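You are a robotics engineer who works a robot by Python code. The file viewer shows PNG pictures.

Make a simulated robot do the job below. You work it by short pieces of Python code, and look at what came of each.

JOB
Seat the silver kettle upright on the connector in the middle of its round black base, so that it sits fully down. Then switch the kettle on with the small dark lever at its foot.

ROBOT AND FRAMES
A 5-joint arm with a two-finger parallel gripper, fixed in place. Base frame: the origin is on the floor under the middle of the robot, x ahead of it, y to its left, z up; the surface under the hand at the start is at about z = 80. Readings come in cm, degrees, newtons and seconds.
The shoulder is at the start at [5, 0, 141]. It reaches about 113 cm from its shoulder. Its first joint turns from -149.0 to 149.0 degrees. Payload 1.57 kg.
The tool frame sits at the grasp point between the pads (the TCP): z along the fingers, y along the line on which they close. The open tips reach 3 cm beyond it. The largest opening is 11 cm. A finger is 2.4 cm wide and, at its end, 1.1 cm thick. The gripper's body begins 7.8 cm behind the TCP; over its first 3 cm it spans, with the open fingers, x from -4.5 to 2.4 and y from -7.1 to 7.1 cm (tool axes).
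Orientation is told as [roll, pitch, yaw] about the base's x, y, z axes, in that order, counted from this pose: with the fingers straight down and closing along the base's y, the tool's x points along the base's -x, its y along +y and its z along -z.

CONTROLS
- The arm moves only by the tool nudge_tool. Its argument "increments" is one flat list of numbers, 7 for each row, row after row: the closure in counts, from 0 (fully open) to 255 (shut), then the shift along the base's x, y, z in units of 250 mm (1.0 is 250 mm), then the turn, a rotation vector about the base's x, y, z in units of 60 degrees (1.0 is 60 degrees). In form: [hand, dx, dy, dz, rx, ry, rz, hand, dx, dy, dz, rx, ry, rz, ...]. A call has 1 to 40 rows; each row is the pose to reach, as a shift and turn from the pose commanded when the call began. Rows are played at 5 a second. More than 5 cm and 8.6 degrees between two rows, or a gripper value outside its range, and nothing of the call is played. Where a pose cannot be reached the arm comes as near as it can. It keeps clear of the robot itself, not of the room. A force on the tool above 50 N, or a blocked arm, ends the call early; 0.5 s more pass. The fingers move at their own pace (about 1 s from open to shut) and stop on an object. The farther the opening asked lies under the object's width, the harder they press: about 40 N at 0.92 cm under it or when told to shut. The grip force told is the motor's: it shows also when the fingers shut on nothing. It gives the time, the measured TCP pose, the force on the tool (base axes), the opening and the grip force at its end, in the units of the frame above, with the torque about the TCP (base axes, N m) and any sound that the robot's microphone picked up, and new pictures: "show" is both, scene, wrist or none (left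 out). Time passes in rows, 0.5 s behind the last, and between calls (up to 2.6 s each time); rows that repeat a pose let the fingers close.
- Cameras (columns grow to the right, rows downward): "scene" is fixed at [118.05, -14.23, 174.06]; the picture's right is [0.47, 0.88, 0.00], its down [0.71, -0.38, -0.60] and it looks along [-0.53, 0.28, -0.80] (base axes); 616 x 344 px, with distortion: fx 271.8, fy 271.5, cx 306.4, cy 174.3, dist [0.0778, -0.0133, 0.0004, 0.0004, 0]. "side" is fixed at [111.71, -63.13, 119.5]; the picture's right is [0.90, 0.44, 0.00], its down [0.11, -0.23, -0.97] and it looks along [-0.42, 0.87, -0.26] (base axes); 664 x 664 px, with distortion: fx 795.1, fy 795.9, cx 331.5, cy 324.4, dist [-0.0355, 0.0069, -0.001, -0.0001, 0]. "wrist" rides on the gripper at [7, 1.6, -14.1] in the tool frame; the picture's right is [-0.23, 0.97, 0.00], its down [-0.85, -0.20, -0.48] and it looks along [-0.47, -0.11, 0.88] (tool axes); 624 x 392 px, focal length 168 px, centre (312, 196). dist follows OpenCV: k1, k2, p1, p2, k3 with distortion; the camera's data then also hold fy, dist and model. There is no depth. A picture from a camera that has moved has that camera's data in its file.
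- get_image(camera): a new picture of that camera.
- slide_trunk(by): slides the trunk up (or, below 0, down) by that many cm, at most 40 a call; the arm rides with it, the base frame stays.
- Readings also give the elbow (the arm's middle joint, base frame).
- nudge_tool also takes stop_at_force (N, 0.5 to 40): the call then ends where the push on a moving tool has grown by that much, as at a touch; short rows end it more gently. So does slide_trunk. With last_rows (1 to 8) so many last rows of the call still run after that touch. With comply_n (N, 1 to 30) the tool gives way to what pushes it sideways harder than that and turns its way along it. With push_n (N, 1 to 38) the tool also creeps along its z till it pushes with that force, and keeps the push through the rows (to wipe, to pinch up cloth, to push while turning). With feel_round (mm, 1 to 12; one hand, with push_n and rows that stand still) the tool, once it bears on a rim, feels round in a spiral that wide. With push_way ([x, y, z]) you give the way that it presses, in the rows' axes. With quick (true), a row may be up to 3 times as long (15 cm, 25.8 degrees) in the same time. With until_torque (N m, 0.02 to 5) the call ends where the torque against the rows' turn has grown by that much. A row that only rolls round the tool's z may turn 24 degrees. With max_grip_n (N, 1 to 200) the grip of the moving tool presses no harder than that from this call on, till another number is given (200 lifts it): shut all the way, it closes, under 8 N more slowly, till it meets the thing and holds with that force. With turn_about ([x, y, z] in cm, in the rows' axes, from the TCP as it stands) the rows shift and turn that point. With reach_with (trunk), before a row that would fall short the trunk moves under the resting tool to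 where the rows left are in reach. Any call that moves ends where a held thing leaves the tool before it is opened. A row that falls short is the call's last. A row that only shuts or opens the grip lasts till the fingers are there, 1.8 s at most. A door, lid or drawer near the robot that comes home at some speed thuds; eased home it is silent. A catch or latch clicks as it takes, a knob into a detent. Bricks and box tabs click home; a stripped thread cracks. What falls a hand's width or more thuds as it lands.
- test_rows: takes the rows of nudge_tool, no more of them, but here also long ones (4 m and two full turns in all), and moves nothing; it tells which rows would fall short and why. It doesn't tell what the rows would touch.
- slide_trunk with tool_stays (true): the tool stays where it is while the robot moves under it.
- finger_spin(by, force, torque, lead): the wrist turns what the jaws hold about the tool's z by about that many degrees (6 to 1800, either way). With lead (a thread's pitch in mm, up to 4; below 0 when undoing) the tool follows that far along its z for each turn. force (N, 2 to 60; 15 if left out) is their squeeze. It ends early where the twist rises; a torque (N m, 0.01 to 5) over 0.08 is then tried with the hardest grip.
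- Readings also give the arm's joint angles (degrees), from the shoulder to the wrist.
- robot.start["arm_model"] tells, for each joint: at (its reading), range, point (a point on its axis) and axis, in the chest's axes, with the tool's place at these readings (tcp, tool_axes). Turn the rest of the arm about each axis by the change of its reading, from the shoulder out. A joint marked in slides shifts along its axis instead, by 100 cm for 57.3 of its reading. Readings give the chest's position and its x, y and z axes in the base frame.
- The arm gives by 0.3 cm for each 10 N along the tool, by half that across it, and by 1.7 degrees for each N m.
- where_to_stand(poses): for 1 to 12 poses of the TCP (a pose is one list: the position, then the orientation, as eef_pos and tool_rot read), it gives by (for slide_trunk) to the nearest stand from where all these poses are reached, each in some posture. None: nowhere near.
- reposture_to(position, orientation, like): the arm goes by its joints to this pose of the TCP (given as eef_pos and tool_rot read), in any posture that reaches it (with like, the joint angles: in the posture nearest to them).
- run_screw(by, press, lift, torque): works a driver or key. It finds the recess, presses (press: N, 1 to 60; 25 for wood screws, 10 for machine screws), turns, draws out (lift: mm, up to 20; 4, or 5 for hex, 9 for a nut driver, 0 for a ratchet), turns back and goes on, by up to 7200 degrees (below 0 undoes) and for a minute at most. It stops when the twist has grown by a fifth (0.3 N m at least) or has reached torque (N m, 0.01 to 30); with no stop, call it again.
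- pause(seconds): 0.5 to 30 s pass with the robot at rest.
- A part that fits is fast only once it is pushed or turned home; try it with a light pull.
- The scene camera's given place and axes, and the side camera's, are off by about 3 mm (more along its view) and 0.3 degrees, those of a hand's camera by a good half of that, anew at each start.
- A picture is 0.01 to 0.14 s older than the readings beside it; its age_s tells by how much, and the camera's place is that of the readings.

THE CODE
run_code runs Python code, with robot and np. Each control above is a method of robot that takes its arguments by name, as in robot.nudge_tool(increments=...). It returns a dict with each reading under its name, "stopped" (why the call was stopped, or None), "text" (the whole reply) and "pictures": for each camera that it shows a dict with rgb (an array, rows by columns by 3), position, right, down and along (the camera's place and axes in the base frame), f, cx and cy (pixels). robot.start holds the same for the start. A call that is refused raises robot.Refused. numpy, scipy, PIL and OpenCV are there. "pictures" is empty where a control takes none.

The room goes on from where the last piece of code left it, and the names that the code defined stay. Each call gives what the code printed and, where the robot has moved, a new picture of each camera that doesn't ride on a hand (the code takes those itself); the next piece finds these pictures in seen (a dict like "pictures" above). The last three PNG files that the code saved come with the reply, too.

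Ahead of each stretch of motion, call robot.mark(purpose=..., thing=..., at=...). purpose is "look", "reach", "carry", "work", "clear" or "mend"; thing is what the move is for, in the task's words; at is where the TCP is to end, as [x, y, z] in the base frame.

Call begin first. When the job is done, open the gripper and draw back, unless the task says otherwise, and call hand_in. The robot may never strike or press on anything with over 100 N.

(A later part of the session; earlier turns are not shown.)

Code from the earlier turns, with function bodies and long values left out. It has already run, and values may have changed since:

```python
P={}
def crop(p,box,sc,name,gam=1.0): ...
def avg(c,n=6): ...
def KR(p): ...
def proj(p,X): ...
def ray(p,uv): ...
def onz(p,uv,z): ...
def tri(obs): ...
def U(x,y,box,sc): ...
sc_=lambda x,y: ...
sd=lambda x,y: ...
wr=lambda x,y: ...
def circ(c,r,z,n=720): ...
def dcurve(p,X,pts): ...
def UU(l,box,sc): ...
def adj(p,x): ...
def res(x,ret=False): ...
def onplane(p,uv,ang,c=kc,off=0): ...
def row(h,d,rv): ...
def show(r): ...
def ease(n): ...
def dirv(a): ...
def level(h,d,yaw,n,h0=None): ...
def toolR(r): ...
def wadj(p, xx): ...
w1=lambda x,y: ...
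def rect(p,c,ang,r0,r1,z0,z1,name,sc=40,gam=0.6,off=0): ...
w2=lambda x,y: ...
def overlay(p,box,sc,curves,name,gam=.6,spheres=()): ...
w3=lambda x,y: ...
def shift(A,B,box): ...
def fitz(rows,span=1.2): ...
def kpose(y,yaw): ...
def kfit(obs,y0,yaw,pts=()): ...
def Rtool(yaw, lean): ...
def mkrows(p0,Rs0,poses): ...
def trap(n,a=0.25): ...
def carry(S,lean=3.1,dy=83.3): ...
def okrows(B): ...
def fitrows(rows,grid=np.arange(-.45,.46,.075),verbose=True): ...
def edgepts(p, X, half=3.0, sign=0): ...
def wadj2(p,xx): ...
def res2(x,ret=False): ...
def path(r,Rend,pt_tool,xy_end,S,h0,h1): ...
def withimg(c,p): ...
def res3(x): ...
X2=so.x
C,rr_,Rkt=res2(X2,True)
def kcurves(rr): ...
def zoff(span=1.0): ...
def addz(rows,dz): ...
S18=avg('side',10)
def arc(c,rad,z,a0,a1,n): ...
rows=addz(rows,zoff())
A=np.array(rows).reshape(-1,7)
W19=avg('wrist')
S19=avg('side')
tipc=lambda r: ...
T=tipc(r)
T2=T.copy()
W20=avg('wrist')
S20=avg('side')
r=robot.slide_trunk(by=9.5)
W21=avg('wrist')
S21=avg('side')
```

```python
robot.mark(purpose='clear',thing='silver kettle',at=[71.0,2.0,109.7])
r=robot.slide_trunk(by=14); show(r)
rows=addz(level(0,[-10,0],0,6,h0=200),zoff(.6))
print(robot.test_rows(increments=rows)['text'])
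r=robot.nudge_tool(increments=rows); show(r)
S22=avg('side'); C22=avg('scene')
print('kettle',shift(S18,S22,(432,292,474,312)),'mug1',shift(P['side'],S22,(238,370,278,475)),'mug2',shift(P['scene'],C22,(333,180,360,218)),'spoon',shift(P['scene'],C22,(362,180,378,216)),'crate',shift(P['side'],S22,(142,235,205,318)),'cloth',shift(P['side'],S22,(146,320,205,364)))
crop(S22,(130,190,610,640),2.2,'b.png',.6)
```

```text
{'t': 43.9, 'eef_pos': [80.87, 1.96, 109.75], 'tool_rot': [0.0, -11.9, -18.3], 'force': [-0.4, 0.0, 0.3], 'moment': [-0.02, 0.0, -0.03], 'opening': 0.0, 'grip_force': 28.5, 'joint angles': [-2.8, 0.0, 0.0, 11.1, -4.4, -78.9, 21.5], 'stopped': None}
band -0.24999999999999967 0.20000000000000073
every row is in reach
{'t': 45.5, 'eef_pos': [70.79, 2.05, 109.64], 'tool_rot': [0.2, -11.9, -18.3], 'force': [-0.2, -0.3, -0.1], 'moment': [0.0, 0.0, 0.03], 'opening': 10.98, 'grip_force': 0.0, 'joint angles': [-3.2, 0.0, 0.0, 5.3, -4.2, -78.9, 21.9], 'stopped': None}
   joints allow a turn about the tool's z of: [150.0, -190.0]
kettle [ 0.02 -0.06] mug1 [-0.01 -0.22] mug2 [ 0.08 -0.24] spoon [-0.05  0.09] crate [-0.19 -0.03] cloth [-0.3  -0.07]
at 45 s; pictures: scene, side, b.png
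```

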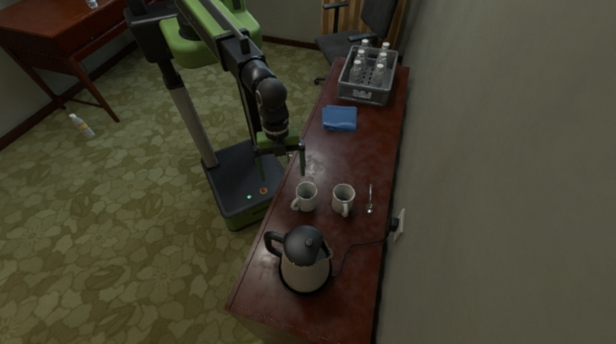

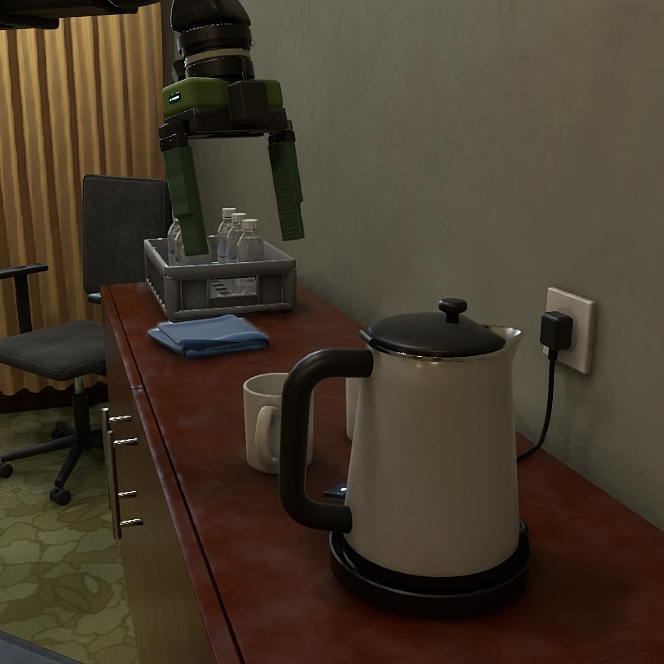

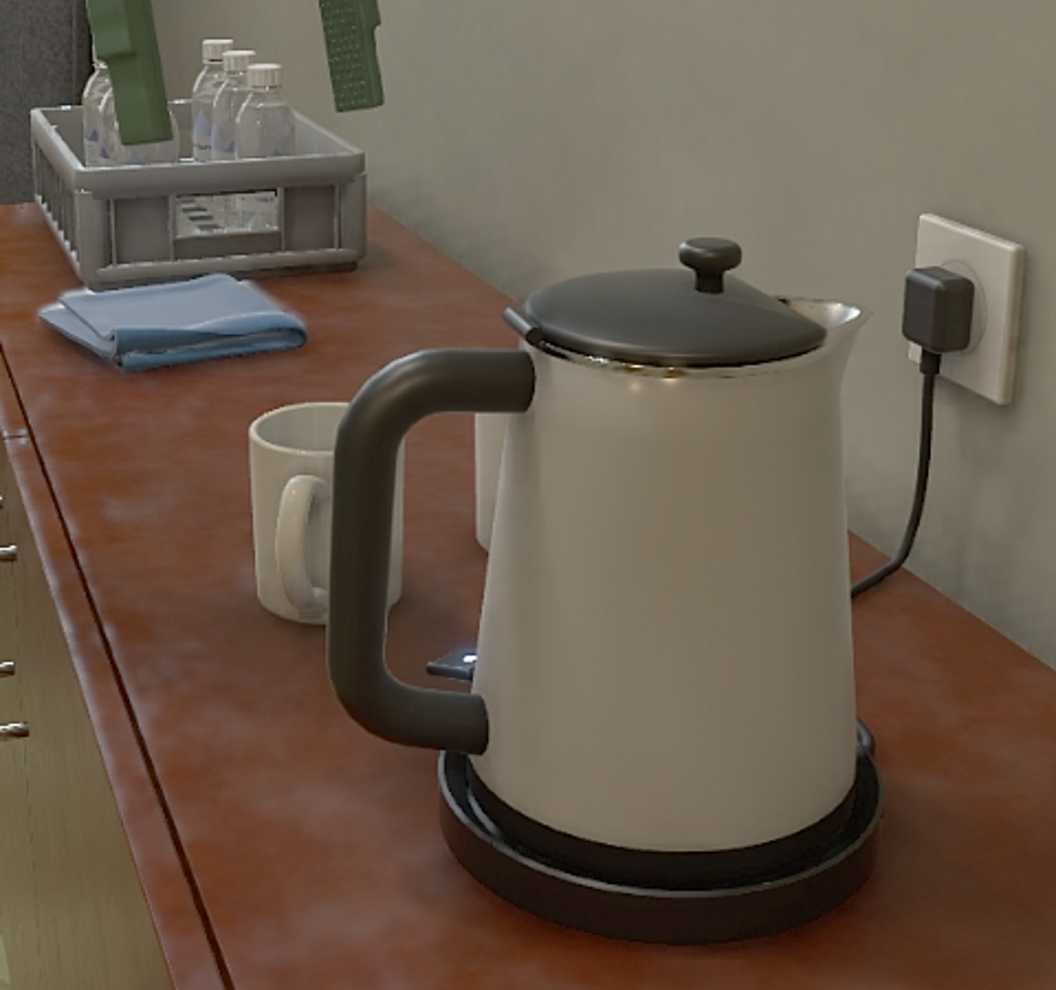

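Request:
hand_in()

```text
Handed in.
```

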